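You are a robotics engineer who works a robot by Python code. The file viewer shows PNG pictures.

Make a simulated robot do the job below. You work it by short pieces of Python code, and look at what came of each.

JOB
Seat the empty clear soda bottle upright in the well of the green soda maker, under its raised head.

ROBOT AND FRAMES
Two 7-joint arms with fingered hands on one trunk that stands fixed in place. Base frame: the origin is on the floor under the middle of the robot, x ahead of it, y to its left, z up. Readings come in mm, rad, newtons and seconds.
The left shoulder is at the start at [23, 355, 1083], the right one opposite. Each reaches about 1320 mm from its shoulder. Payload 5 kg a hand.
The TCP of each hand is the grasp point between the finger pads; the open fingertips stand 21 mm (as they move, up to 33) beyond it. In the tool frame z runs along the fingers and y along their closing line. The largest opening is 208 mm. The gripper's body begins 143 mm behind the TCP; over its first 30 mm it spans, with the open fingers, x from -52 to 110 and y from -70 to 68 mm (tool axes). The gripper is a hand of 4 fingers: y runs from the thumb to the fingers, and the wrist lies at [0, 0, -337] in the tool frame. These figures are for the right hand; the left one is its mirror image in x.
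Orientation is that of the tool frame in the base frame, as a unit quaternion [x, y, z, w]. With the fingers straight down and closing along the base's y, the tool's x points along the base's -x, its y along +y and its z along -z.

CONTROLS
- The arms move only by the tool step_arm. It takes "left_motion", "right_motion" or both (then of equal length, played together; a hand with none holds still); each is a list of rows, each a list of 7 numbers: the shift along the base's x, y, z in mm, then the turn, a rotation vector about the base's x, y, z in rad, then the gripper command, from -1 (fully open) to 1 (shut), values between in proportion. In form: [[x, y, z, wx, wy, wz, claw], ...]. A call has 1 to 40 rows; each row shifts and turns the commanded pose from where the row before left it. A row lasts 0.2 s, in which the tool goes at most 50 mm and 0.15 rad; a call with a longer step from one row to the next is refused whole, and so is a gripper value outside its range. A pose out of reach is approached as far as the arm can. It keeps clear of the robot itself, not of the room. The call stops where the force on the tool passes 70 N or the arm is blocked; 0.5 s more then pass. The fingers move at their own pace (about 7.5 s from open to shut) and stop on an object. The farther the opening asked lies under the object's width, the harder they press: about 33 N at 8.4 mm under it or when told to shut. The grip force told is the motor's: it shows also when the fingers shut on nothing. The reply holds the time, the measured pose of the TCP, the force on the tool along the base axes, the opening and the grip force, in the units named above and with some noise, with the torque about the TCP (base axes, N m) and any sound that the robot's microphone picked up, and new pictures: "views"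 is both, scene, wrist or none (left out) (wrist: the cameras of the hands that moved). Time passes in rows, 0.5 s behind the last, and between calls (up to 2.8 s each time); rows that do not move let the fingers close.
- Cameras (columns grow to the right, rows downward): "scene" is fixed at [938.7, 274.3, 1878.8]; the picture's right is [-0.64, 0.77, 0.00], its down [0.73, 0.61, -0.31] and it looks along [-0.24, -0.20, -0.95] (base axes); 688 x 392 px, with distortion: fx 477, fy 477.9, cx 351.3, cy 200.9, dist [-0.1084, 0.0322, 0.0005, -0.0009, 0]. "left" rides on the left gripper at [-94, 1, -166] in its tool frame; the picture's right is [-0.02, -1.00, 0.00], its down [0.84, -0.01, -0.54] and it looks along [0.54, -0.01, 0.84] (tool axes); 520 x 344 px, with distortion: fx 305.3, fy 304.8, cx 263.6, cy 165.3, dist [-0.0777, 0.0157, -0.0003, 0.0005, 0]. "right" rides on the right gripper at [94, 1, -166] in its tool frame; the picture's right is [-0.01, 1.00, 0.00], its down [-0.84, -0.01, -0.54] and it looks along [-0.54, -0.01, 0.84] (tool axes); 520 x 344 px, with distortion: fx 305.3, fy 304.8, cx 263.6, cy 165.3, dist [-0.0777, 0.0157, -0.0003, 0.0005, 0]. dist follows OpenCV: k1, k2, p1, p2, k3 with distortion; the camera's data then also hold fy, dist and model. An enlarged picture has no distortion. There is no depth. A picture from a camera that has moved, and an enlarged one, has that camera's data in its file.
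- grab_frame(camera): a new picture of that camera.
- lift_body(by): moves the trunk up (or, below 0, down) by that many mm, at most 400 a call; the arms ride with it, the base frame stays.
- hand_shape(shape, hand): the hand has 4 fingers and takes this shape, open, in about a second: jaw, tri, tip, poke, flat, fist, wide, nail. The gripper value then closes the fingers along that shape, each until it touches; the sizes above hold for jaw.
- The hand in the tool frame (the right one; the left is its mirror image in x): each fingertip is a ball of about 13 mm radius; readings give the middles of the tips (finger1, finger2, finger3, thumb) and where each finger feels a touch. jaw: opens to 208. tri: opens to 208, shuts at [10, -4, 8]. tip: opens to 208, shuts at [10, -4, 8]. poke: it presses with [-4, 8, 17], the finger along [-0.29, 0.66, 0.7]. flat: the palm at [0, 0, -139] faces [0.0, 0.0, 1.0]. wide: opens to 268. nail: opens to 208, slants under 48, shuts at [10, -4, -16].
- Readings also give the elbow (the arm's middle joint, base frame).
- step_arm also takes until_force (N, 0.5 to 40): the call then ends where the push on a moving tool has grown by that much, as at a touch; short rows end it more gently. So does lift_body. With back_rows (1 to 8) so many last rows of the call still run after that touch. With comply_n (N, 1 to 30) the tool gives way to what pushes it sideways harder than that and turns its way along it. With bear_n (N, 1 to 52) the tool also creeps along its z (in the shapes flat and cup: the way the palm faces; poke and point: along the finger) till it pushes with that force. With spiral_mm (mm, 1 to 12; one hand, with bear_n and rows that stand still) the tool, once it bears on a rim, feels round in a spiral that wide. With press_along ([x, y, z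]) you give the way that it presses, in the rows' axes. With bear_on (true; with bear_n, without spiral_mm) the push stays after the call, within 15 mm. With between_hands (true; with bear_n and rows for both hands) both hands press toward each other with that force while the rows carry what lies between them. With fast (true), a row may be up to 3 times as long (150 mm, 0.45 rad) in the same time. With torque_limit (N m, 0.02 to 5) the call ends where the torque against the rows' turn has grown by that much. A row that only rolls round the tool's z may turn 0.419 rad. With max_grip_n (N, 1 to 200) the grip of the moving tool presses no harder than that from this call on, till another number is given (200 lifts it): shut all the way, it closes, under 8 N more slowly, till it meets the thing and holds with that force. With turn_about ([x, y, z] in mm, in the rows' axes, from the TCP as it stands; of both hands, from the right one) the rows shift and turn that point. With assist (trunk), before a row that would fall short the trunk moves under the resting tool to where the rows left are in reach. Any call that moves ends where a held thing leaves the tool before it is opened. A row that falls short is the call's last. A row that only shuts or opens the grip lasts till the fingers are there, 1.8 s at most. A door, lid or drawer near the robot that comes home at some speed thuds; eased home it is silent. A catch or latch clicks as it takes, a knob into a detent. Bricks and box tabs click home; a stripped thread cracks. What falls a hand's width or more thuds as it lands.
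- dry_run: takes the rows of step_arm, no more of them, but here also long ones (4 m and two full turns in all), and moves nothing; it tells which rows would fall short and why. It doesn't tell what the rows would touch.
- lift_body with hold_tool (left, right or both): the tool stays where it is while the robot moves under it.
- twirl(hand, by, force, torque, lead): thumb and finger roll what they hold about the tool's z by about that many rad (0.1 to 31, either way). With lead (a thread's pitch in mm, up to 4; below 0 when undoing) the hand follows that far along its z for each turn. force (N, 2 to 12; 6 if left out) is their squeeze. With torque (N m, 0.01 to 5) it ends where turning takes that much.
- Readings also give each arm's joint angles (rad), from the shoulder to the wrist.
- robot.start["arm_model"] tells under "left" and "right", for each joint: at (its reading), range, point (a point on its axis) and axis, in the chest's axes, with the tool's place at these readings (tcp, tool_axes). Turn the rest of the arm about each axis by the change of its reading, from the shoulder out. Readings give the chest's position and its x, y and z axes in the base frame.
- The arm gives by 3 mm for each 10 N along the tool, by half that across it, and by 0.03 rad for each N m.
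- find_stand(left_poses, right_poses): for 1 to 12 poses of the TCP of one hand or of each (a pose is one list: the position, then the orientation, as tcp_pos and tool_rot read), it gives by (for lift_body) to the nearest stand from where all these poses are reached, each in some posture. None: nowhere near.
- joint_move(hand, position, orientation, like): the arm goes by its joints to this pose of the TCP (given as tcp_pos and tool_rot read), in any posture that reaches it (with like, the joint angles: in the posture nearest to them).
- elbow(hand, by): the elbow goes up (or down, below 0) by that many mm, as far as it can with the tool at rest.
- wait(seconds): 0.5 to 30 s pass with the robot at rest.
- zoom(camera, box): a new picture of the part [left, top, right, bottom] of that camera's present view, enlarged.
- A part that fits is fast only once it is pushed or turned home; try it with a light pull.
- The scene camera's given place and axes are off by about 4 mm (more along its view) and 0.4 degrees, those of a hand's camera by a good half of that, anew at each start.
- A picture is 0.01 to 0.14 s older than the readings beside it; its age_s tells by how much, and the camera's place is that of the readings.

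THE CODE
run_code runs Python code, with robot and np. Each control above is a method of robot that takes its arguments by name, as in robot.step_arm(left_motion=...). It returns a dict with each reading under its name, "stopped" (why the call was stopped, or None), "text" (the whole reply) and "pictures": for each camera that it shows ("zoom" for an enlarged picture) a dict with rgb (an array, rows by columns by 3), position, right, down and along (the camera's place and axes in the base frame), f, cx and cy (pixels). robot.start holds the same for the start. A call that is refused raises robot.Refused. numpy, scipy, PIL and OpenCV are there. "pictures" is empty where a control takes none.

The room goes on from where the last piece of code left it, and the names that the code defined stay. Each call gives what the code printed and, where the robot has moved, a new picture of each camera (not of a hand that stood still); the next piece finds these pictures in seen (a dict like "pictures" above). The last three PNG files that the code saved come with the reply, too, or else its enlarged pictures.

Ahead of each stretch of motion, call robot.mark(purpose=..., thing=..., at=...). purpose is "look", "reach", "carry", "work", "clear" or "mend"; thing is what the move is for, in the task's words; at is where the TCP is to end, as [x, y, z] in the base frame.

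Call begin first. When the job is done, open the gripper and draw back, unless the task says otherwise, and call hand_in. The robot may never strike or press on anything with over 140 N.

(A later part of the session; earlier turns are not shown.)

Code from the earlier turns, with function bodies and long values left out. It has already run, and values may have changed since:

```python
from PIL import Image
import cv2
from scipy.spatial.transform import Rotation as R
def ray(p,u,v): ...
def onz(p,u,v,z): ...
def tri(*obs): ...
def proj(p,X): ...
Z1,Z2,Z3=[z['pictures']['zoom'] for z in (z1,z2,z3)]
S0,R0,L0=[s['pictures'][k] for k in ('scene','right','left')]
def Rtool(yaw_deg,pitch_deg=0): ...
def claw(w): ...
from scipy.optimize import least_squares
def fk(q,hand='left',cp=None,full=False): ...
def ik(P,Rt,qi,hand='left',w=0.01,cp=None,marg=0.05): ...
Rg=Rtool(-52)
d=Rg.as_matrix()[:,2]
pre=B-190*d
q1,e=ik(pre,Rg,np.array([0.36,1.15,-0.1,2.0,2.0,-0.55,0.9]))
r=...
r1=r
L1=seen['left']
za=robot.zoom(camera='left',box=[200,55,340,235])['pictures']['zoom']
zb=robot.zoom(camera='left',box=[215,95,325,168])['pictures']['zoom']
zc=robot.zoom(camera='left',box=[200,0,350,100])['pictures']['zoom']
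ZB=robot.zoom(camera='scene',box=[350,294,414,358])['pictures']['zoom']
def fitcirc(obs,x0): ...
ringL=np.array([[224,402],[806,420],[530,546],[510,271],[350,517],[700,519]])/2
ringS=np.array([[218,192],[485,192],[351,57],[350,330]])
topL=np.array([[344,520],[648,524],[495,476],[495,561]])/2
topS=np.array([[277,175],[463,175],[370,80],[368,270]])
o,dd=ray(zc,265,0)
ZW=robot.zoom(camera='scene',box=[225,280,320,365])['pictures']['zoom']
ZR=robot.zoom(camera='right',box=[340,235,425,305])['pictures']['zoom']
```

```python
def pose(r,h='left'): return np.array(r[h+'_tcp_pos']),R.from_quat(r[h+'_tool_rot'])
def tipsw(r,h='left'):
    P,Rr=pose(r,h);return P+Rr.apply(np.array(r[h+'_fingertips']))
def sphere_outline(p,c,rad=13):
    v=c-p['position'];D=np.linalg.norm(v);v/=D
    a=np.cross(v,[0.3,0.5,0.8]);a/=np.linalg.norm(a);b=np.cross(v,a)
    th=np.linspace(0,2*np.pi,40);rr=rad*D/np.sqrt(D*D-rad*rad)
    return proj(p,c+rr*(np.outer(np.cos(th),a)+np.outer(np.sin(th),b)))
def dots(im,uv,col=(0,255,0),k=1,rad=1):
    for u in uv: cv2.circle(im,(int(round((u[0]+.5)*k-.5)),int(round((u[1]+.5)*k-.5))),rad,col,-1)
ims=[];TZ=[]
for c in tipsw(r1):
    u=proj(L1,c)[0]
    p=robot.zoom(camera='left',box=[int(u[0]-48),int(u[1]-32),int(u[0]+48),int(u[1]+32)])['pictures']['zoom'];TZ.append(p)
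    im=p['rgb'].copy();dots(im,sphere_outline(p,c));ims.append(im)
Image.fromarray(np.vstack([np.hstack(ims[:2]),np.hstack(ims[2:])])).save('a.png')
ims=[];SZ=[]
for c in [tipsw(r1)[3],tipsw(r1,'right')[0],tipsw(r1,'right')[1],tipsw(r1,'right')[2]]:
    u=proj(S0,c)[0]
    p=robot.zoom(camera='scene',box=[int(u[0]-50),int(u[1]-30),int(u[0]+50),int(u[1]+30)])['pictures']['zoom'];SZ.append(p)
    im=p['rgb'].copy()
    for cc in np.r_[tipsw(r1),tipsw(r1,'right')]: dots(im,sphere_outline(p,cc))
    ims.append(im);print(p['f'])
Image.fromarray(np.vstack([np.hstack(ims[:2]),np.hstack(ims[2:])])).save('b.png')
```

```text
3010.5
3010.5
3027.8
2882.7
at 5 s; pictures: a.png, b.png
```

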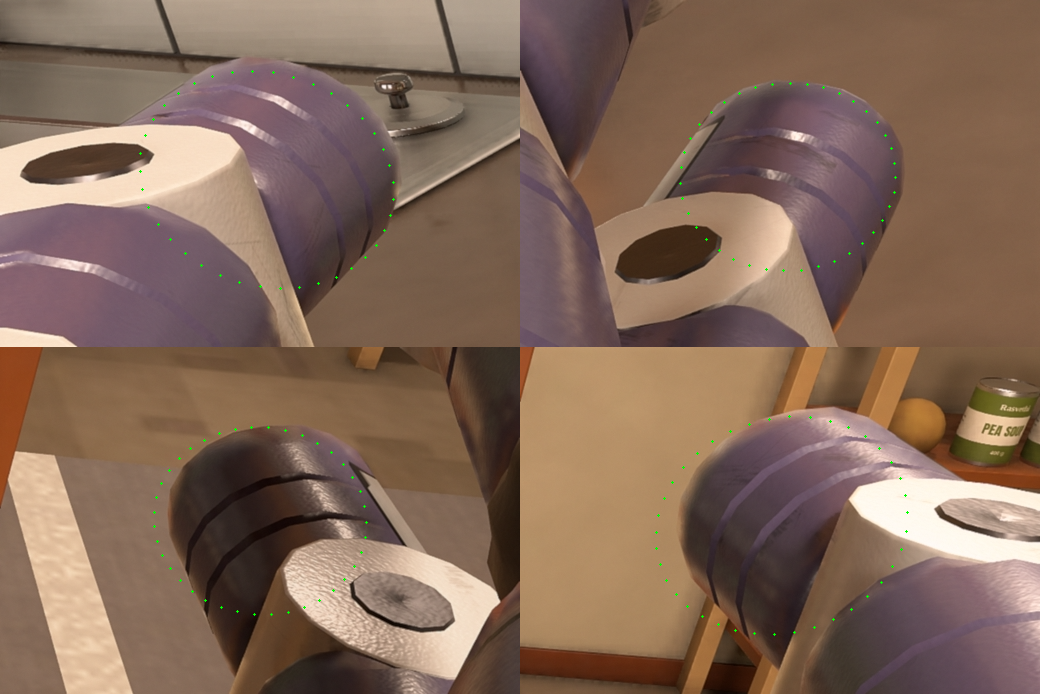

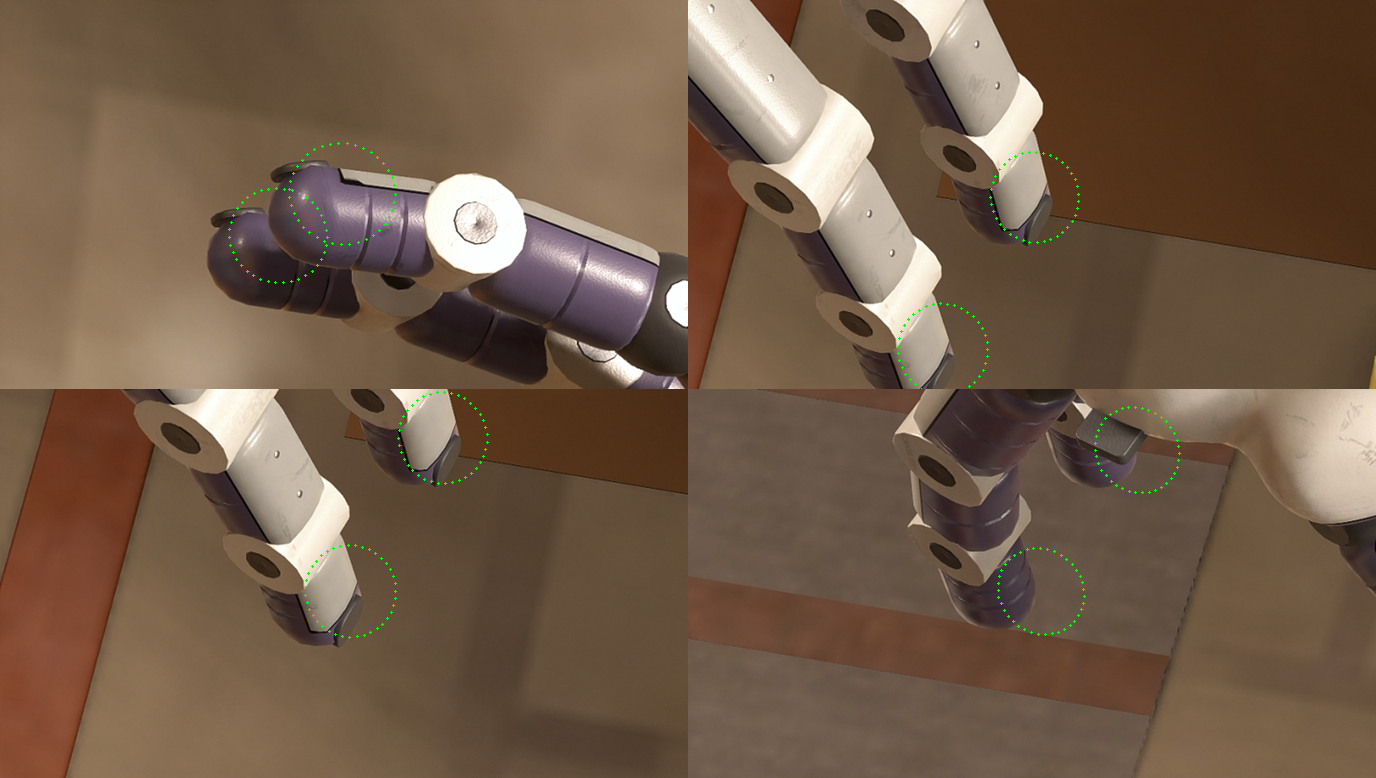

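```python
def corr(p,c):
    M=np.c_[p['right'],p['down'],p['along']];U,_,Vt=np.linalg.svd(M);M=U@Vt
    q=dict(p);q['position']=p['position']+M@c[:3]
    M2=M@R.from_rotvec(c[3:]*1e-3).as_matrix();q['right'],q['down'],q['along']=M2.T;return q
TL,TR=tipsw(r1),tipsw(r1,'right')
known=[('s',SZ[0],TL[3],(320,215),1.0),('s',SZ[0],TL[2],(256,256),1.0),('s',SZ[1],TR[0],(316,199),1.5),('s',SZ[2],TR[1],(314,211),1.5),('s',SZ[3],TR[2],(304,195),1.5),('s',SZ[3],TR[3],(405,56),1.5)]
for i,o in enumerate([(7,-8),(8,-2),(14,-2),(22,-5)]): known.append(('l',TZ[i],TL[i],proj(TZ[i],TL[i])[0]+o,0.8))
# bottle circles: name, cam, picture, points
circ=[('ring','l',zb,ringL),('ring','s',ZB,ringS),('top','l',zc,topL),('top','s',ZB,topS),('foot','l',za,np.array([[513,643],[513,535],[421,588],[606,588]])/2)]
# well rim mid lines: side 0 front,1 left(far from robot),2 back,3 right
rim=[('s',ZW,0,[(908,290),(850,570)]),('s',ZW,1,[(480,577),(760,628)]),('s',ZW,2,[(420,510)]),('s',ZW,3,[(650,162),(850,198)]),
     ('r',ZR,0,[(801,320),(817,510)]),('r',ZR,1,[(430,622),(750,568)]),('r',ZR,2,[(309,410),(350,580)]),('r',ZR,3,[(380,343),(700,281)]),
     ('l',zb,2,[(400,158),(680,179)]),('l',zb,0,[(330,339),(650,366)]),('l',zb,3,[(734,230),(722,320)]),('l',zb,1,[(312,205),(272,280)])]
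def unpack(x): return dict(s=x[0:6],l=x[6:12],r=x[12:18]),x[18:26],x[26:31]
def resid(x):
    C,b,w=unpack(x);out=list(C['s']/[4,4,7,7,7,7])+list(C['l']/[2.3,2.3,4,4,4,4])+list(C['r']/[2.3,2.3,4,4,4,4])
    for c,p,X,u,sg in known:
        q=corr(p,C[c]);out+=list((proj(q,X)[0]-u)*((X-q['position'])@q['along'])/q['f']/sg)
    for n,c,p,pts in circ:
        z,rad={'ring':b[2:4],'top':b[4:6],'foot':b[6:8]}[n];q=corr(p,C[c])
        for u in pts:
            X=onz(q,u[0],u[1],z);v=X[:2]-b[:2];nn=v/np.linalg.norm(v);dd=ray(q,*u)[1]
            out.append((np.linalg.norm(v)-rad)/np.hypot(1,nn@dd[:2]/dd[2])/0.6)
    for c,p,k,pts in rim:
        q=corr(p,C[c]);a=w[3]+np.pi-k*np.pi/2;nn=np.array([np.cos(a),np.sin(a)])
        for u in pts:
            X=onz(q,u[0]/2,u[1]/2,w[2]);dd=ray(q,u[0]/2,u[1]/2)[1]
            out.append(((X[:2]-w[:2])@nn-w[4])/np.hypot(1,nn@dd[:2]/dd[2])/0.8)
    return np.array(out)
x0=np.r_[np.zeros(18),857,280,996,40,1078,26,870,38,985,112,924,np.radians(-60),47]
sol=least_squares(resid,x0);CAL,bb,ww=unpack(sol.x)
print(CAL,bb,ww,np.degrees(ww[3]));print(sol.fun.round(1));print(np.sqrt(np.diag(np.linalg.inv(sol.jac.T@sol.jac)))[18:])
q=corr(ZW,CAL['s'])
for z in (1180,1200,1220,1240,1260):
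    print(z,[ (onz(q,u/2,v/2,z)[:2]-ww[:2]).round(1).tolist() for u,v in [(357,252),(585,240),(628,260)]])
```

```text
{'s': array([ 4.329, -4.437, 13.084, -0.38 ,  6.172, -2.489]), 'l': array([-1.23 ,  0.607,  1.434,  1.229, -2.203,  1.906]), 'r': array([ 0.323, -1.364, -1.416,  1.932,  0.642, -1.565])} [ 849.843  287.443 1000.482   39.533 1080.919   25.354  883.481   34.766] [978.855 117.263 925.261  -1.057  46.136] -60.55332899108187
[ 1.1 -1.1  1.9 -0.1  0.9 -0.4 -0.5  0.3  0.4  0.3 -0.6  0.5  0.1 -0.6
 -0.4  0.5  0.2 -0.4 -0.1  0.4 -0.3  0.4 -0.8 -0.  -0.1 -0.9  0.9  0.7
  0.4 -0.2 -0.   0.7 -0.1  0.3  0.9 -0.3 -0.1 -0.4  0.3 -1.2  0.5  0.7
  0.3  0.2 -0.2  0.9 -0.4 -0.2  0.8  1.1  0.4 -0.1  0.4 -1.  -1.2 -0.1
 -2.8 -3.1  0.6  3.2  0.   0.4 -0.5 -1.1  0.8 -0.5 -0.1 -0.5 -0.4 -0.4
  0.6 -0.1 -0.6  0.1 -0.3  0.5  0.3  0.6  0.9 -0.3  0.7  0.3  1. ]
[0.585 0.66  0.884 0.242 0.797 0.249 1.388 0.37  0.953 0.941 1.63  0.007
 0.231]
1180 [[3.3, -10.5], [-21.2, 16.1], [-23.3, 23.5]]
1200 [[1.8, -5.7], [-22.1, 20.1], [-24.1, 27.3]]
1220 [[0.3, -0.9], [-22.9, 24.2], [-24.8, 31.1]]
1240 [[-1.3, 3.9], [-23.7, 28.2], [-25.6, 35.0]]
1260 [[-2.8, 8.8], [-24.5, 32.3], [-26.4, 38.8]]
at 5 s; pictures: none, as the robot has not moved
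```

```python
circ=[c for c in circ if c[0]!='foot']+[('foot','l',za,np.array([[513,645],[421,590],[606,590]])/2)]
sol=least_squares(resid,sol.x);CAL,bb,ww=unpack(sol.x);print(CAL,bb,ww)
q=corr(zb,CAL['l'])
for u,v in [(243,600),(780,600),(236,280),(806,280)]:
    o,dd=ray(q,u/2,v/2);n2=np.array([-dd[1],dd[0]])/np.linalg.norm(dd[:2]);t=(bb[:2]-o[:2])@dd[:2]/(dd[:2]@dd[:2])
    print('side',(bb[:2]-o[:2])@n2,(o+t*dd)[2])
print('floor',tri((q,370/2,256/2),(corr(ZR,CAL['r']),355/2,519/2),(corr(ZW,CAL['s']),466/2,530/2)))
G=np.r_[bb[:2],963]-8*d
Wt=np.r_[ww[:2],963+62]-8*d
P1,Rr1=pose(r1)
pts=[P1,G-70*d+[0,0,15],G,G+[0,0,62],Wt,Wt-[0,0,50],Wt-[0,0,40]-200*d]
rows=[[float(x) for x in list(b-a)+[0,0,0,claw(125)]] for a,b in zip(pts[:-1],pts[1:])]
print(robot.dry_run(left_motion=rows)['text'])
```

```text
{'s': array([ 4.228, -4.358, 13.092, -0.31 ,  6.268, -2.431]), 'l': array([-1.287,  0.093,  1.347, -1.386, -1.941,  1.439]), 'r': array([ 0.145, -1.755, -0.904,  2.594,  0.267, -1.695])} [ 849.852  287.438  999.949   39.541 1080.481   25.359  885.39    36.101] [978.916 117.048 923.99   -1.057  46.167]
side -37.98462371911815 969.0994670034987
side 37.51070250027056 971.4388518895781
side -37.5834863444178 1018.1413526371058
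side 37.28709395780093 1020.1758353544656
floor (array([1031.392,  100.445,  902.881]), [0.6, 0.6, 0.5])
every row is in reach
left fingertips at the last pose, as now bent (base frame): [[947.0, 346.0, 1014.0], [947.0, 346.0, 956.0], [763.0, 201.0, 956.0], [763.0, 201.0, 1014.0]]
at 5 s; pictures: scene
```

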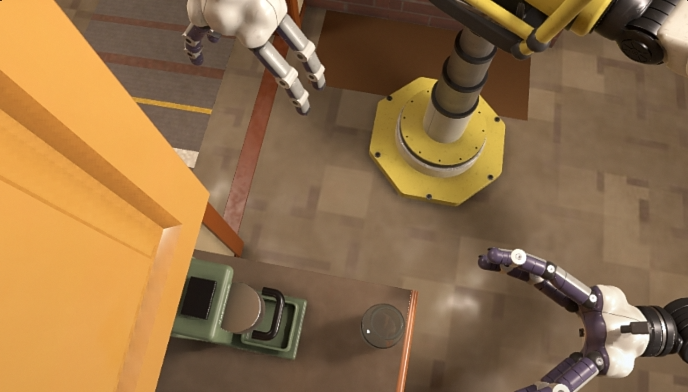

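```python
from math import comb
def bez(ctrl,n):
    ctrl=np.array(ctrl,float);m=len(ctrl)-1;t=np.linspace(0,1,600)
    C=sum(comb(m,i)*np.outer(t**i*(1-t)**(m-i),ctrl[i]) for i in range(m+1))
    return resample(C,n)
def resample(C,n):
    L=np.r_[0,np.cumsum(np.linalg.norm(np.diff(C,axis=0),axis=1))]
    u=np.linspace(0,1,n+1);u=(3*u*u-2*u**3)*L[-1]
    return np.c_[[np.interp(u,L,C[:,k]) for k in range(3)]].T
def mkrows(path,g,rv=np.zeros(3)):
    D=np.diff(path,axis=0);w=np.linalg.norm(D,axis=1);w=w/w.sum()
    return [[float(x) for x in list(a)+list(rv*k)+[g]] for a,k in zip(D,w)]
robot.mark(purpose='reach',thing='empty clear soda bottle',at=[float(x) for x in G])
path=bez([P1,P1+50*d-[0,0,80],G-90*d,G],16)
r2=robot.step_arm(left_motion=mkrows(path,claw(112)),views='both');print(r2['text'])
zs=robot.zoom(camera='scene',box=[320,270,470,385])['pictures']['zoom']
q=corr(zs,CAL['s']);im=zs['rgb'].copy()
for c in tipsw(r2): dots(im,sphere_outline(q,c))
def circle(c,rad,n=60):
    th=np.linspace(0,2*np.pi,n);return np.c_[c[0]+rad*np.cos(th),c[1]+rad*np.sin(th),np.full(n,c[2])]
dots(im,proj(q,circle(bb[:3],bb[3])),(255,0,0));Image.fromarray(im).save('a.png')
L2=r2['pictures']['left'];q=corr(L2,CAL['l']);im=cv2.resize(L2['rgb'],None,fx=2,fy=2,interpolation=cv2.INTER_CUBIC)
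dots(im,proj(q,circle(bb[:3],bb[3])),(255,0,0),2);dots(im,proj(q,circle([bb[0],bb[1],883],37.5)),(255,0,0),2);Image.fromarray(im).save('b.png')
```

```text
t: 8.4
left_tcp_pos: [845.0, 292.5, 963.3]
left_tool_rot: [0.309, 0.636, -0.31, 0.636]
left_ft_force: [0.9, -0.7, 0.9]
left_ft_torque: [0.03, -0.04, -0.04]
left_gripper_width: 110.9
left_finger_force: 0.0
left_shape: jaw
left_fingertips: [[-29.9, 68.9, 8.2], [28.5, 68.5, 7.4], [28.8, -68.6, 7.5], [-29.0, -68.5, 8.5]]
left_joint angles: [-0.963, 2.215, 0.478, 1.827, 1.361, 0.691, 1.93]
left_elbow: [308.0, 753.1, 1237.7]
right_tcp_pos: [648.7, -185.3, 1109.0]
right_tool_rot: [-0.107, 0.994, 0.0, 0.0]
right_ft_force: [-0.7, 0.7, 0.3]
right_ft_torque: [0.0, -0.02, 0.02]
right_gripper_width: 207.9
right_finger_force: 0.0
right_shape: jaw
right_fingertips: [[28.4, 115.4, 9.0], [-28.7, 116.0, 8.7], [-29.4, -116.1, 9.3], [28.9, -116.9, 8.0]]
right_joint angles: [2.039, 0.52, -1.475, 1.581, -1.154, 1.876, 2.499]
right_elbow: [436.2, -574.5, 1289.7]
left joints allow a turn about the tool's z of: [5.061, -1.047]
trunk travel left (down, up): [-461.0, 160.0]
chest position: [2.7, -0.1, 1084.0]
chest axes: [[1.0, 0.0, -0.01], [0.0, 1.0, 0.0], [0.01, 0.0, 1.0]]
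at 8 s; pictures: scene, left, a.png, b.png
```

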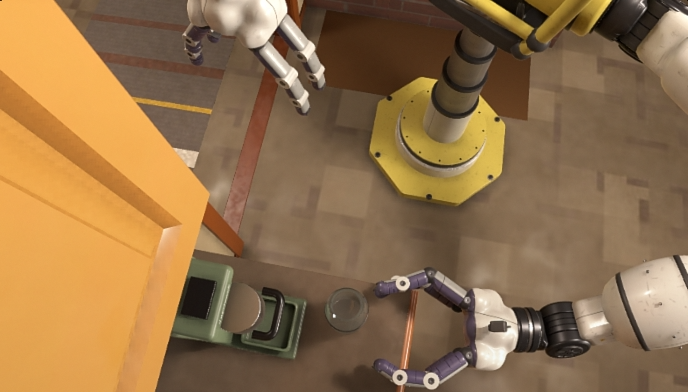

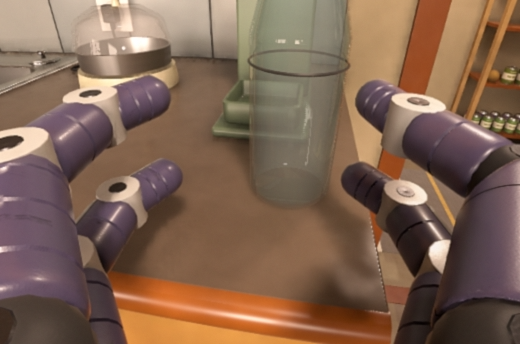

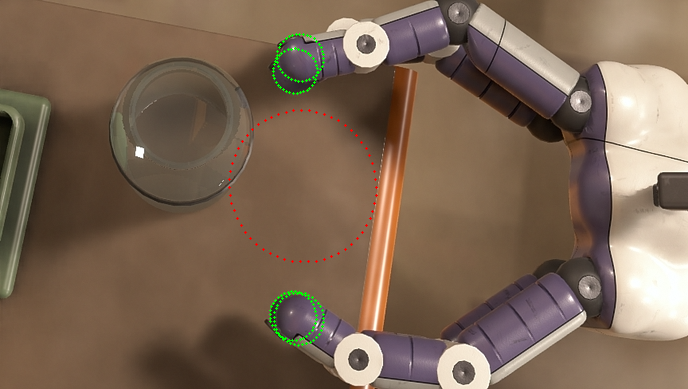

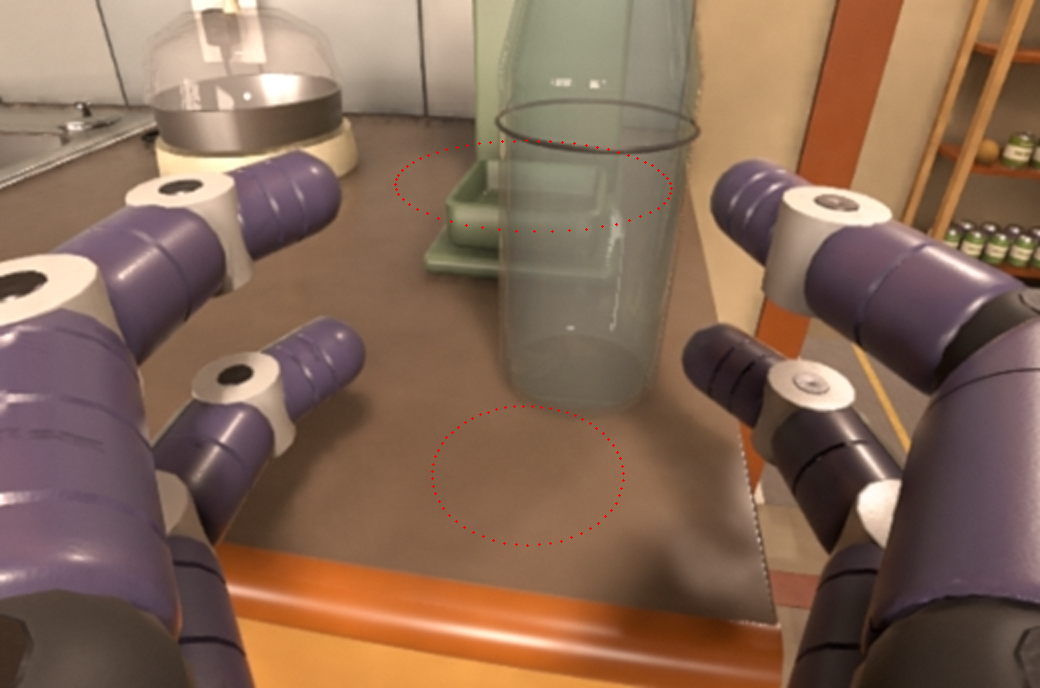

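```python
zs2=robot.zoom(camera='scene',box=[312,277,378,343])['pictures']['zoom']
zl2=robot.zoom(camera='left',box=[200,40,360,145])['pictures']['zoom']
ZW2=robot.zoom(camera='scene',box=[225,280,320,365])['pictures']['zoom']
g=lambda p:cv2.cvtColor(p['rgb'],cv2.COLOR_RGB2GRAY).astype(np.float32)
print('maker shift px',cv2.phaseCorrelate(g(ZW)[:,:510],g(ZW2)[:,:510]))
q=corr(zs,CAL['s']);c=onz(q,181.5,131.5,bb[2]);print(c,np.linalg.norm(c[:2]-bb[:2]))
def square(w,half=None,z=None,n=12):
    half=w[4] if half is None else half;z=w[2] if z is None else z
    e1=np.array([np.cos(w[3]),np.sin(w[3]),0]);e2=np.array([-e1[1],e1[0],0]);c=np.r_[w[:2],z]
    t=np.linspace(-1,1,n)[:,None]
    return np.vstack([c+half*(sg*a+t*b) for sg in(-1,1) for a,b in((e1,e2),(e2,e1))])
for n,p,k in (('a',zs2,'s'),('b',zl2,'l')):
    q=corr(p,CAL[k]);im=cv2.resize(p['rgb'],None,fx=2,fy=2,interpolation=cv2.INTER_CUBIC)
    dots(im,proj(q,circle(c,bb[3])),(255,0,0),2);dots(im,proj(q,square(ww)),(255,255,0),2);Image.fromarray(im).save(n+'.png')
```

```text
maker shift px ((-0.012310256460807523, -0.0027995037447396953), 0.9680688366293907)
[870.067 219.313 999.949] 71.06122154322073
at 8 s; pictures: a.png, b.png
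```

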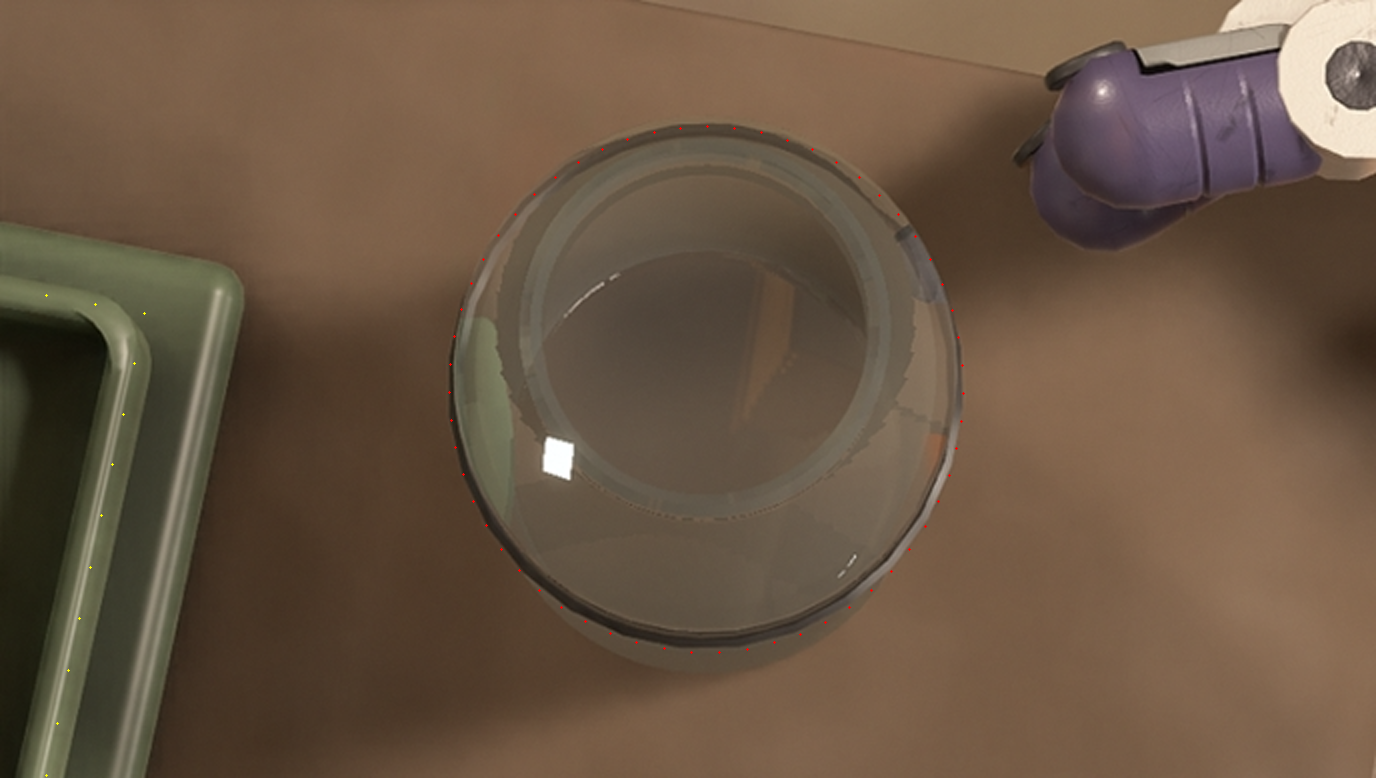

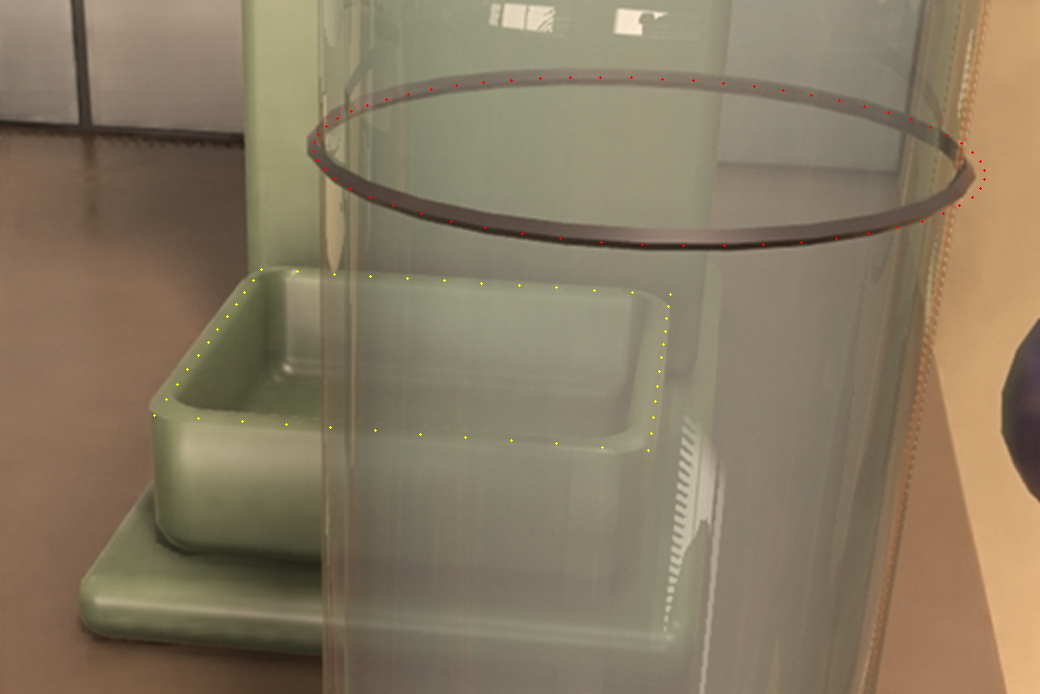

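```python
Bc=np.array([870.3,219.8])
G=np.r_[Bc,963]-8*d
P2,_=pose(r2)
robot.mark(purpose='reach',thing='empty clear soda bottle',at=[float(x) for x in G])
r3=robot.step_arm(left_motion=mkrows(bez([P2,G-42*d,G],8),claw(104)),views='both');print(r3['text'])
zs=robot.zoom(camera='scene',box=[290,255,420,365])['pictures']['zoom']
q=corr(zs,CAL['s']);im=zs['rgb'].copy()
for c in tipsw(r3): dots(im,sphere_outline(q,c))
dots(im,proj(q,circle(np.r_[Bc,1000],bb[3])),(255,0,0));Image.fromarray(im).save('a.png')
```

```text
t: 10.2
left_tcp_pos: [864.6, 226.0, 961.8]
left_tool_rot: [0.31, 0.636, -0.31, 0.636]
left_ft_force: [0.8, 0.0, -0.2]
left_ft_torque: [-0.01, -0.01, 0.0]
left_gripper_width: 103.2
left_finger_force: 0.0
left_shape: jaw
left_fingertips: [[-28.7, 63.9, 8.0], [28.8, 64.4, 8.5], [29.2, -63.5, 7.7], [-29.2, -64.1, 7.9]]
left_joint angles: [-1.042, 2.3, 0.581, 1.822, 1.515, 0.653, 1.808]
left_elbow: [340.7, 721.6, 1232.1]
right_tcp_pos: [648.9, -185.5, 1108.8]
right_tool_rot: [-0.107, 0.994, 0.0, 0.0]
right_ft_force: [-0.2, 0.1, -0.7]
right_ft_torque: [0.01, 0.03, 0.0]
right_gripper_width: 207.9
right_finger_force: 0.0
right_shape: jaw
right_fingertips: [[28.4, 115.4, 9.0], [-28.7, 116.0, 8.7], [-29.4, -116.1, 9.3], [28.9, -116.9, 8.0]]
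right_joint angles: [2.039, 0.52, -1.475, 1.58, -1.154, 1.876, 2.499]
right_elbow: [436.2, -574.5, 1289.7]
left joints allow a turn about the tool's z of: [4.887, -1.047]
trunk travel left (down, up): [-461.0, 160.0]
chest position: [2.8, -0.1, 1084.0]
chest axes: [[0.9999, 0.0, -0.0101], [0.0, 1.0, 0.0], [0.0101, 0.0, 0.9999]]
at 10 s; pictures: scene, left, a.png
```

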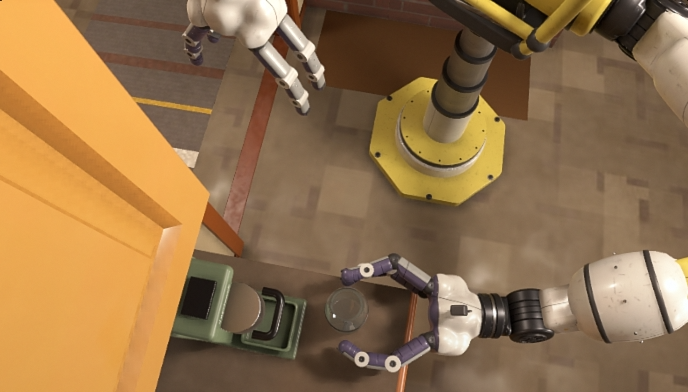

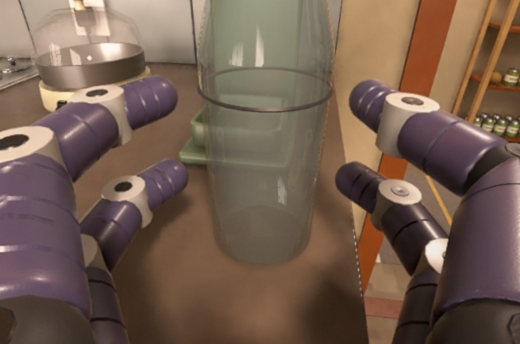

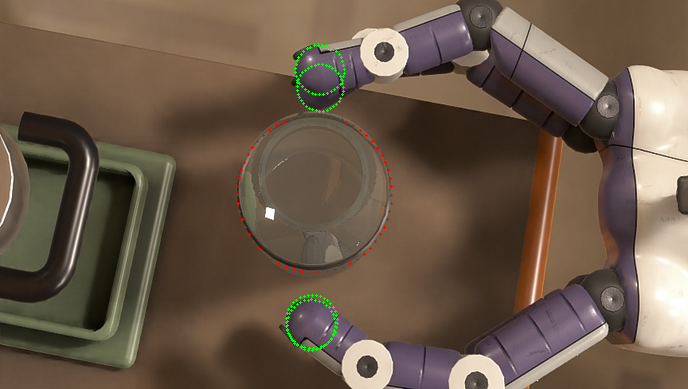

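```python
r4=robot.step_arm(left_motion=[[0,0,0,0,0,0,1.0]],max_grip_n=15,views='both');print(r4['text'])
zs=robot.zoom(camera='scene',box=[290,255,420,365])['pictures']['zoom']
q=corr(zs,CAL['s']);im=zs['rgb'].copy()
for c in tipsw(r4): dots(im,sphere_outline(q,c))
dots(im,proj(q,circle(np.r_[Bc,1000],bb[3])),(255,0,0));Image.fromarray(im).save('a.png')
zf=robot.zoom(camera='left',box=[195,190,335,280])['pictures']['zoom']
q=corr(zf,CAL['l']);im=cv2.resize(zf['rgb'],None,fx=2,fy=2,interpolation=cv2.INTER_CUBIC)
dots(im,proj(q,circle(np.r_[Bc,880],37.5)),(255,0,0),2);dots(im,proj(q,circle(np.r_[Bc,885],37.5)),(0,255,0),2);Image.fromarray(im).save('b.png')
```

```text
t: 12.0
left_tcp_pos: [864.4, 226.3, 962.3]
left_tool_rot: [0.309, 0.636, -0.31, 0.636]
left_ft_force: [0.7, -0.8, 0.3]
left_mean force: [-0.04, 0.05, 0.25]
left_ft_torque: [-0.03, 0.01, -0.04]
left_gripper_width: 71.2
left_finger_force: 14.8
left_shape: jaw
left_fingertips: [[-29.3, 48.2, 7.9], [29.0, 47.3, 7.8], [29.5, -46.7, 7.6], [-30.2, -47.6, 8.3]]
left_touch: [[-29.6, 37.8, 6.8], [28.8, 36.6, 7.6], [28.5, -37.0, 9.1], [-30.3, -37.2, 9.1]]
left_joint angles: [-1.042, 2.299, 0.581, 1.822, 1.515, 0.653, 1.806]
left_elbow: [348.1, 719.8, 1232.5]
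right_tcp_pos: [648.8, -185.4, 1108.9]
right_tool_rot: [-0.107, 0.994, 0.0, 0.0]
right_ft_force: [-0.7, -0.3, 0.0]
right_mean force: [0.18, 0.01, 0.11]
right_ft_torque: [0.03, 0.03, -0.02]
right_gripper_width: 207.9
right_finger_force: 0.1
right_shape: jaw
right_fingertips: [[28.4, 115.4, 9.0], [-28.7, 116.0, 8.7], [-29.4, -116.1, 9.3], [28.9, -116.9, 8.0]]
right_joint angles: [2.039, 0.52, -1.475, 1.581, -1.154, 1.876, 2.499]
right_elbow: [436.2, -574.5, 1289.7]
left joints allow a turn about the tool's z of: [4.887, -1.047]
trunk travel left (down, up): [-461.0, 160.0]
chest position: [2.7, -0.1, 1084.0]
chest axes: [[0.9999, 0.0, -0.01], [0.0, 1.0, 0.0], [0.01, 0.0, 0.9999]]
at 12 s; pictures: scene, left, a.png, b.png
```

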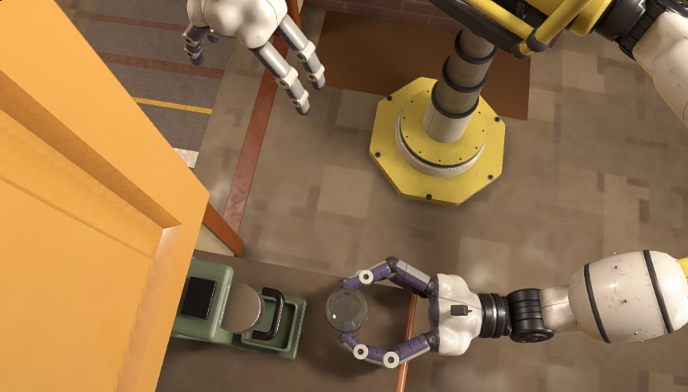

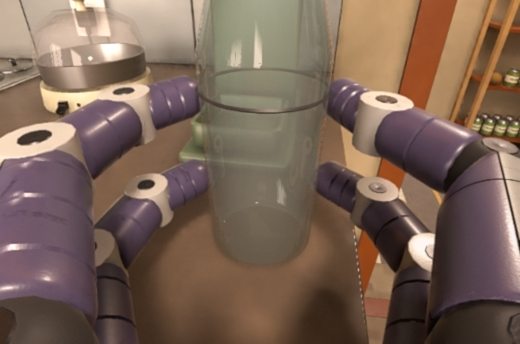

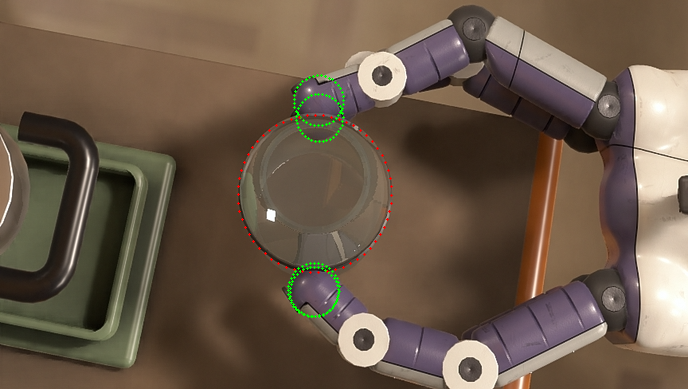

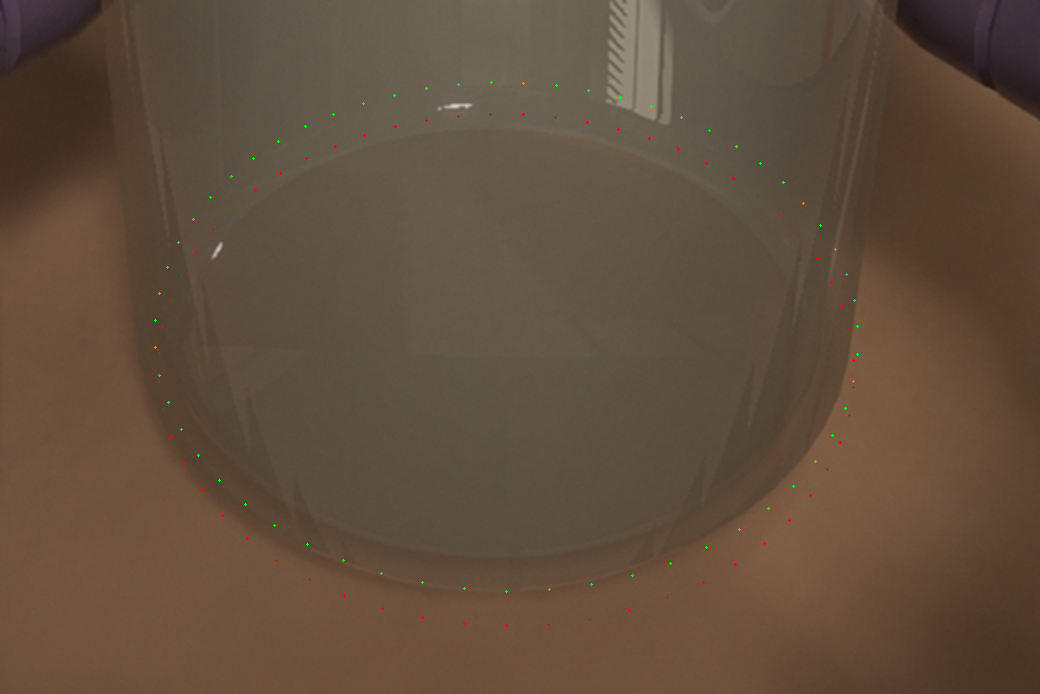

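```python
P4,R4=pose(r4)
off=R4.apply([0,0.3,8.3]);off[2]=0
T=np.r_[ww[:2],P4[2]+56]-off
up=P4+[0,0,56];fw=(T-up)/np.linalg.norm(T-up)
t=np.linspace(0,1,200)[:,None]
C=np.vstack([(1-t)**2*P4+2*t*(1-t)*up+t*t*(up+35*fw),(up+35*fw)+(T-up-35*fw)*t[1:]])
robot.mark(purpose='carry',thing='empty clear soda bottle',at=[float(T[0]),float(T[1]),981.0])
r5=robot.step_arm(left_motion=mkrows(resample(C,16),1.0),views='both');print(T,r5['text'])
ZW3=robot.zoom(camera='scene',box=[225,280,320,365])['pictures']['zoom']
zf=robot.zoom(camera='left',box=[170,185,360,310])['pictures']['zoom']
P5,R5=pose(r5);bc=P5+off
for n,p,k in (('a',ZW3,'s'),('b',zf,'l')):
    q=corr(p,CAL[k]);im=cv2.resize(p['rgb'],None,fx=2,fy=2,interpolation=cv2.INTER_CUBIC)
    dots(im,proj(q,circle(np.r_[bc[:2],ww[2]],37.5)),(255,0,0),2);dots(im,proj(q,square(ww)),(255,255,0),2);Image.fromarray(im).save(n+'.png')
```

```text
[ 973.558  123.394 1018.3  ] t: 15.6
left_tcp_pos: [972.6, 124.1, 1017.6]
left_tool_rot: [0.31, 0.636, -0.311, 0.635]
left_ft_force: [0.0, 0.8, -0.9]
left_ft_torque: [0.01, -0.03, -0.02]
left_gripper_width: 70.5
left_finger_force: 14.9
left_shape: jaw
left_fingertips: [[-29.3, 48.2, 7.9], [29.0, 47.3, 7.8], [29.5, -46.7, 7.6], [-30.2, -47.6, 8.3]]
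left_touch: [[-30.1, 38.1, 7.1], [29.4, 37.1, 6.7], [29.5, -36.5, 9.1], [-30.2, -37.6, 9.2]]
left_joint angles: [-1.101, 2.555, 0.695, 1.567, 1.607, 0.6, 1.923]
left_elbow: [426.1, 616.1, 1250.9]
right_tcp_pos: [649.0, -185.4, 1108.7]
right_tool_rot: [-0.107, 0.994, 0.0, 0.0]
right_ft_force: [-0.1, 0.4, -0.4]
right_ft_torque: [0.02, 0.06, 0.0]
right_gripper_width: 207.9
right_finger_force: 0.0
right_shape: jaw
right_fingertips: [[28.4, 115.4, 9.0], [-28.7, 116.0, 8.7], [-29.4, -116.1, 9.3], [28.9, -116.9, 8.0]]
right_joint angles: [2.037, 0.52, -1.475, 1.581, -1.155, 1.876, 2.499]
right_elbow: [435.4, -577.3, 1287.6]
left joints allow a turn about the tool's z of: [4.887, -1.047]
trunk travel left (down, up): [-461.0, 160.0]
chest position: [2.8, 0.2, 1085.0]
chest axes: [[0.9999, 0.0, -0.0101], [0.0, 1.0, 0.0001], [0.0101, -0.0001, 0.9999]]
at 16 s; pictures: scene, left, a.png, b.png
```

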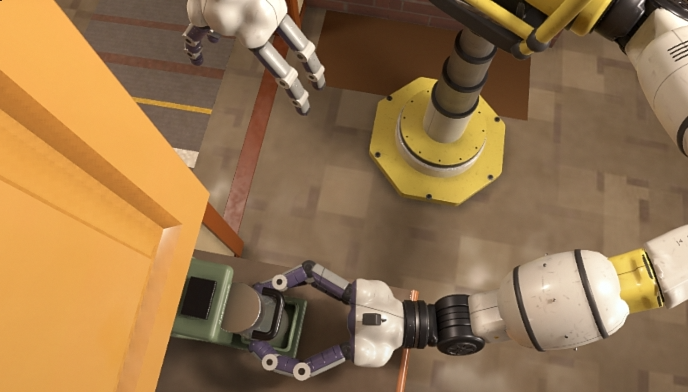

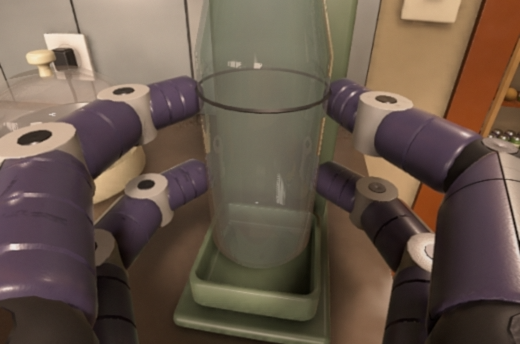

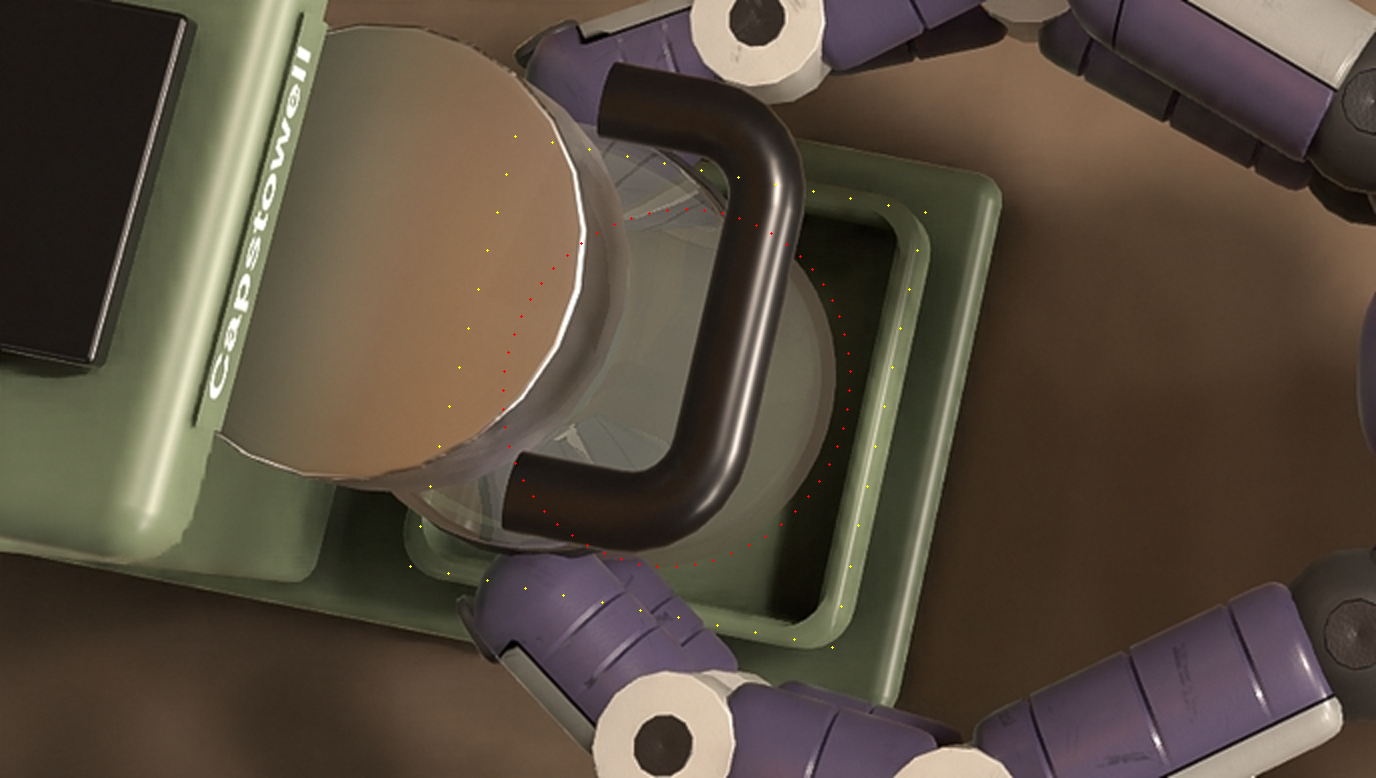

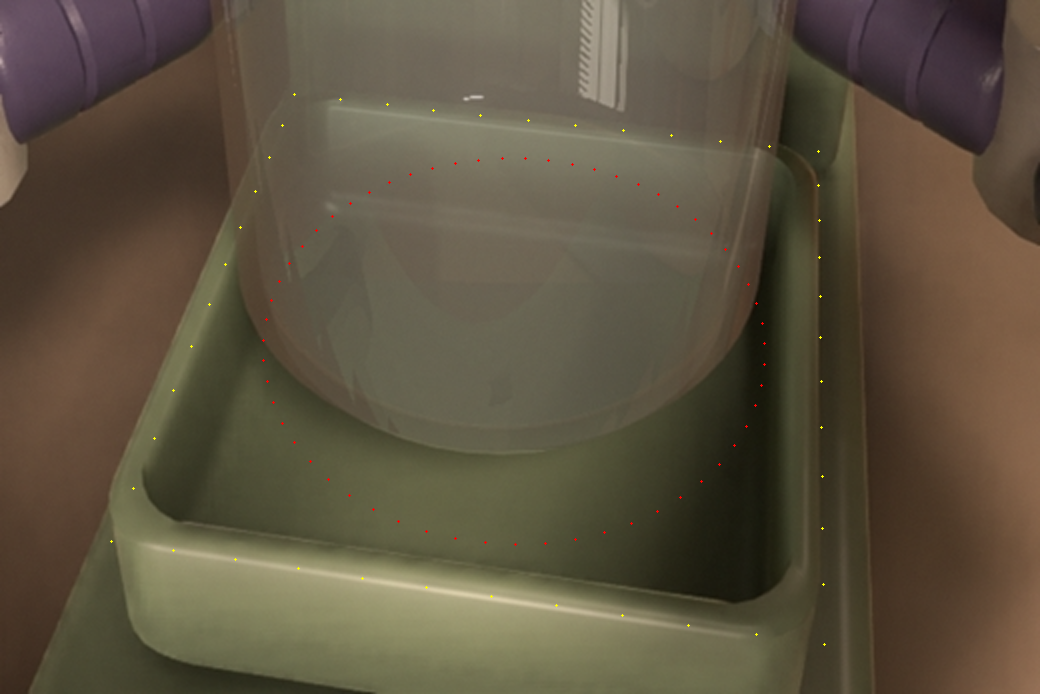

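```python
rows=[[0.2,-0.2,-5,0,0,0,1.0]]*5+[[0,0,-3,0,0,0,1.0]]*2+[[0,0,-1.5,0,0,0,1.0]]*10
r6=robot.step_arm(left_motion=rows,until_force=4,views='both');print(r6['text'])
zf=robot.zoom(camera='left',box=[170,165,360,290])
```

```text
t: 18.9
left_tcp_pos: [974.3, 123.1, 981.8]
left_tool_rot: [0.31, 0.635, -0.311, 0.636]
left_ft_force: [-0.1, 0.1, 0.9]
left_ft_torque: [-0.01, -0.02, 0.02]
left_gripper_width: 70.5
left_finger_force: 14.8
left_shape: jaw
left_fingertips: [[-29.3, 48.2, 7.9], [29.0, 47.3, 7.8], [29.5, -46.7, 7.6], [-30.2, -47.6, 8.3]]
left_touch: [[-29.8, 37.5, 7.1], [28.7, 36.6, 7.2], [28.6, -37.0, 8.5], [-30.5, -38.4, 8.8]]
left_joint angles: [-1.155, 2.562, 0.698, 1.548, 1.613, 0.628, 1.885]
left_elbow: [439.2, 617.7, 1229.7]
right_tcp_pos: [648.8, -185.4, 1108.9]
right_tool_rot: [-0.107, 0.994, 0.0, 0.0]
right_ft_force: [-0.5, 0.2, -0.6]
right_ft_torque: [0.03, 0.01, 0.0]
right_gripper_width: 207.9
right_finger_force: 0.0
right_shape: jaw
right_fingertips: [[28.4, 115.4, 9.0], [-28.7, 116.0, 8.7], [-29.4, -116.1, 9.3], [28.9, -116.9, 8.0]]
right_joint angles: [2.037, 0.522, -1.475, 1.581, -1.154, 1.876, 2.499]
right_elbow: [435.4, -577.3, 1287.6]
left joints allow a turn about the tool's z of: [4.887, -1.047]
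trunk travel left (down, up): [-462.0, 159.0]
chest position: [2.6, 0.3, 1085.0]
chest axes: [[1.0, 0.0, -0.0099], [0.0, 1.0, 0.0], [0.0099, 0.0, 1.0]]
stopped in row 14 (left hand): the force on the tool changed by as much as was asked; the commanded pose now lies on the row's line, as far along as the tool got
at 19 s; pictures: scene, left, 054_zoom.png
```

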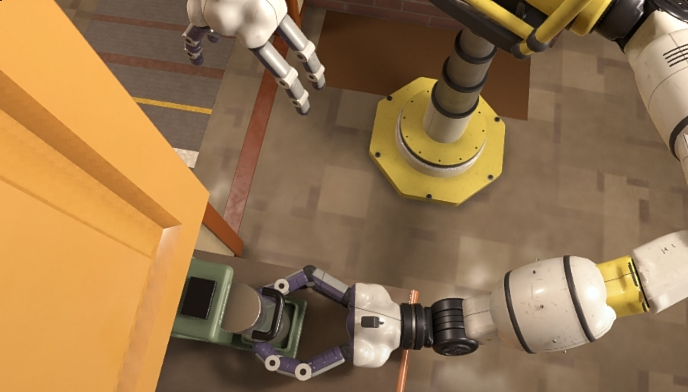

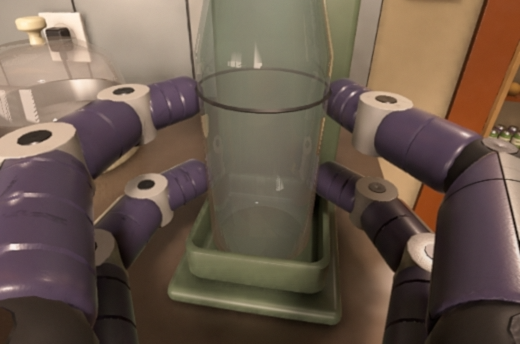

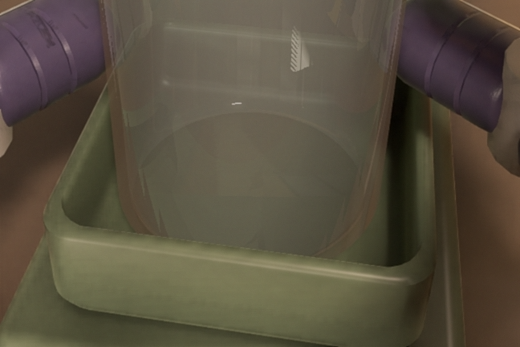

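```python
P6,_=pose(r6);E=P6-190*d+[0,0,45]
back=mkrows(bez([P6,P6-110*d,E],12),claw(116))
dr=robot.dry_run(left_motion=back)['text'];print(dr)
if dr.startswith('every row'):
    robot.mark(purpose='clear',thing='empty clear soda bottle',at=[float(x) for x in E])
    r7=robot.step_arm(left_motion=[[0,0,0,0,0,0,claw(116)]]+back,views='both');print(r7['text'])
    ZW4=robot.zoom(camera='scene',box=[225,280,320,365])['pictures']['zoom']
    print('maker shift px',cv2.phaseCorrelate(g(ZW)[:,:200],g(ZW4)[:,:200]))
    robot.zoom(camera='left',box=[150,0,380,190])
```

```text
every row is in reach
left fingertips at the last pose, as now bent (base frame): [[900.0, 296.0, 1056.0], [900.0, 295.0, 998.0], [826.0, 237.0, 998.0], [825.0, 237.0, 1056.0]]
t: 22.8
left_tcp_pos: [857.3, 273.2, 1026.0]
left_tool_rot: [0.309, 0.636, -0.311, 0.635]
left_ft_force: [0.2, -0.2, -0.7]
left_ft_torque: [0.03, -0.02, -0.02]
left_gripper_width: 114.7
left_finger_force: 0.1
left_shape: jaw
left_fingertips: [[-29.2, 70.7, 7.5], [29.1, 71.1, 7.2], [29.1, -70.1, 7.7], [-30.2, -69.9, 8.0]]
left_joint angles: [-0.885, 2.236, 0.508, 1.833, 1.372, 0.618, 1.998]
left_elbow: [300.0, 747.0, 1262.7]
right_tcp_pos: [648.7, -185.2, 1109.0]
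right_tool_rot: [-0.107, 0.994, 0.0, 0.0]
right_ft_force: [-0.2, 0.5, 0.1]
right_ft_torque: [-0.02, 0.01, 0.02]
right_gripper_width: 207.9
right_finger_force: 0.1
right_shape: jaw
right_fingertips: [[28.4, 115.4, 9.0], [-28.7, 116.0, 8.7], [-29.4, -116.1, 9.3], [28.9, -116.9, 8.0]]
right_joint angles: [2.037, 0.522, -1.475, 1.581, -1.154, 1.874, 2.499]
right_elbow: [435.4, -577.3, 1287.6]
left joints allow a turn about the tool's z of: [5.236, -1.047]
trunk travel left (down, up): [-462.0, 159.0]
chest position: [2.6, 0.4, 1085.0]
chest axes: [[1.0, 0.0, -0.0099], [0.0, 1.0, -0.0001], [0.0099, 0.0001, 1.0]]
maker shift px ((0.03674855217654738, 0.03717747501158897), 0.9425304725646972)
at 23 s; pictures: scene, left, 058_zoom.png, 059_zoom.png
```

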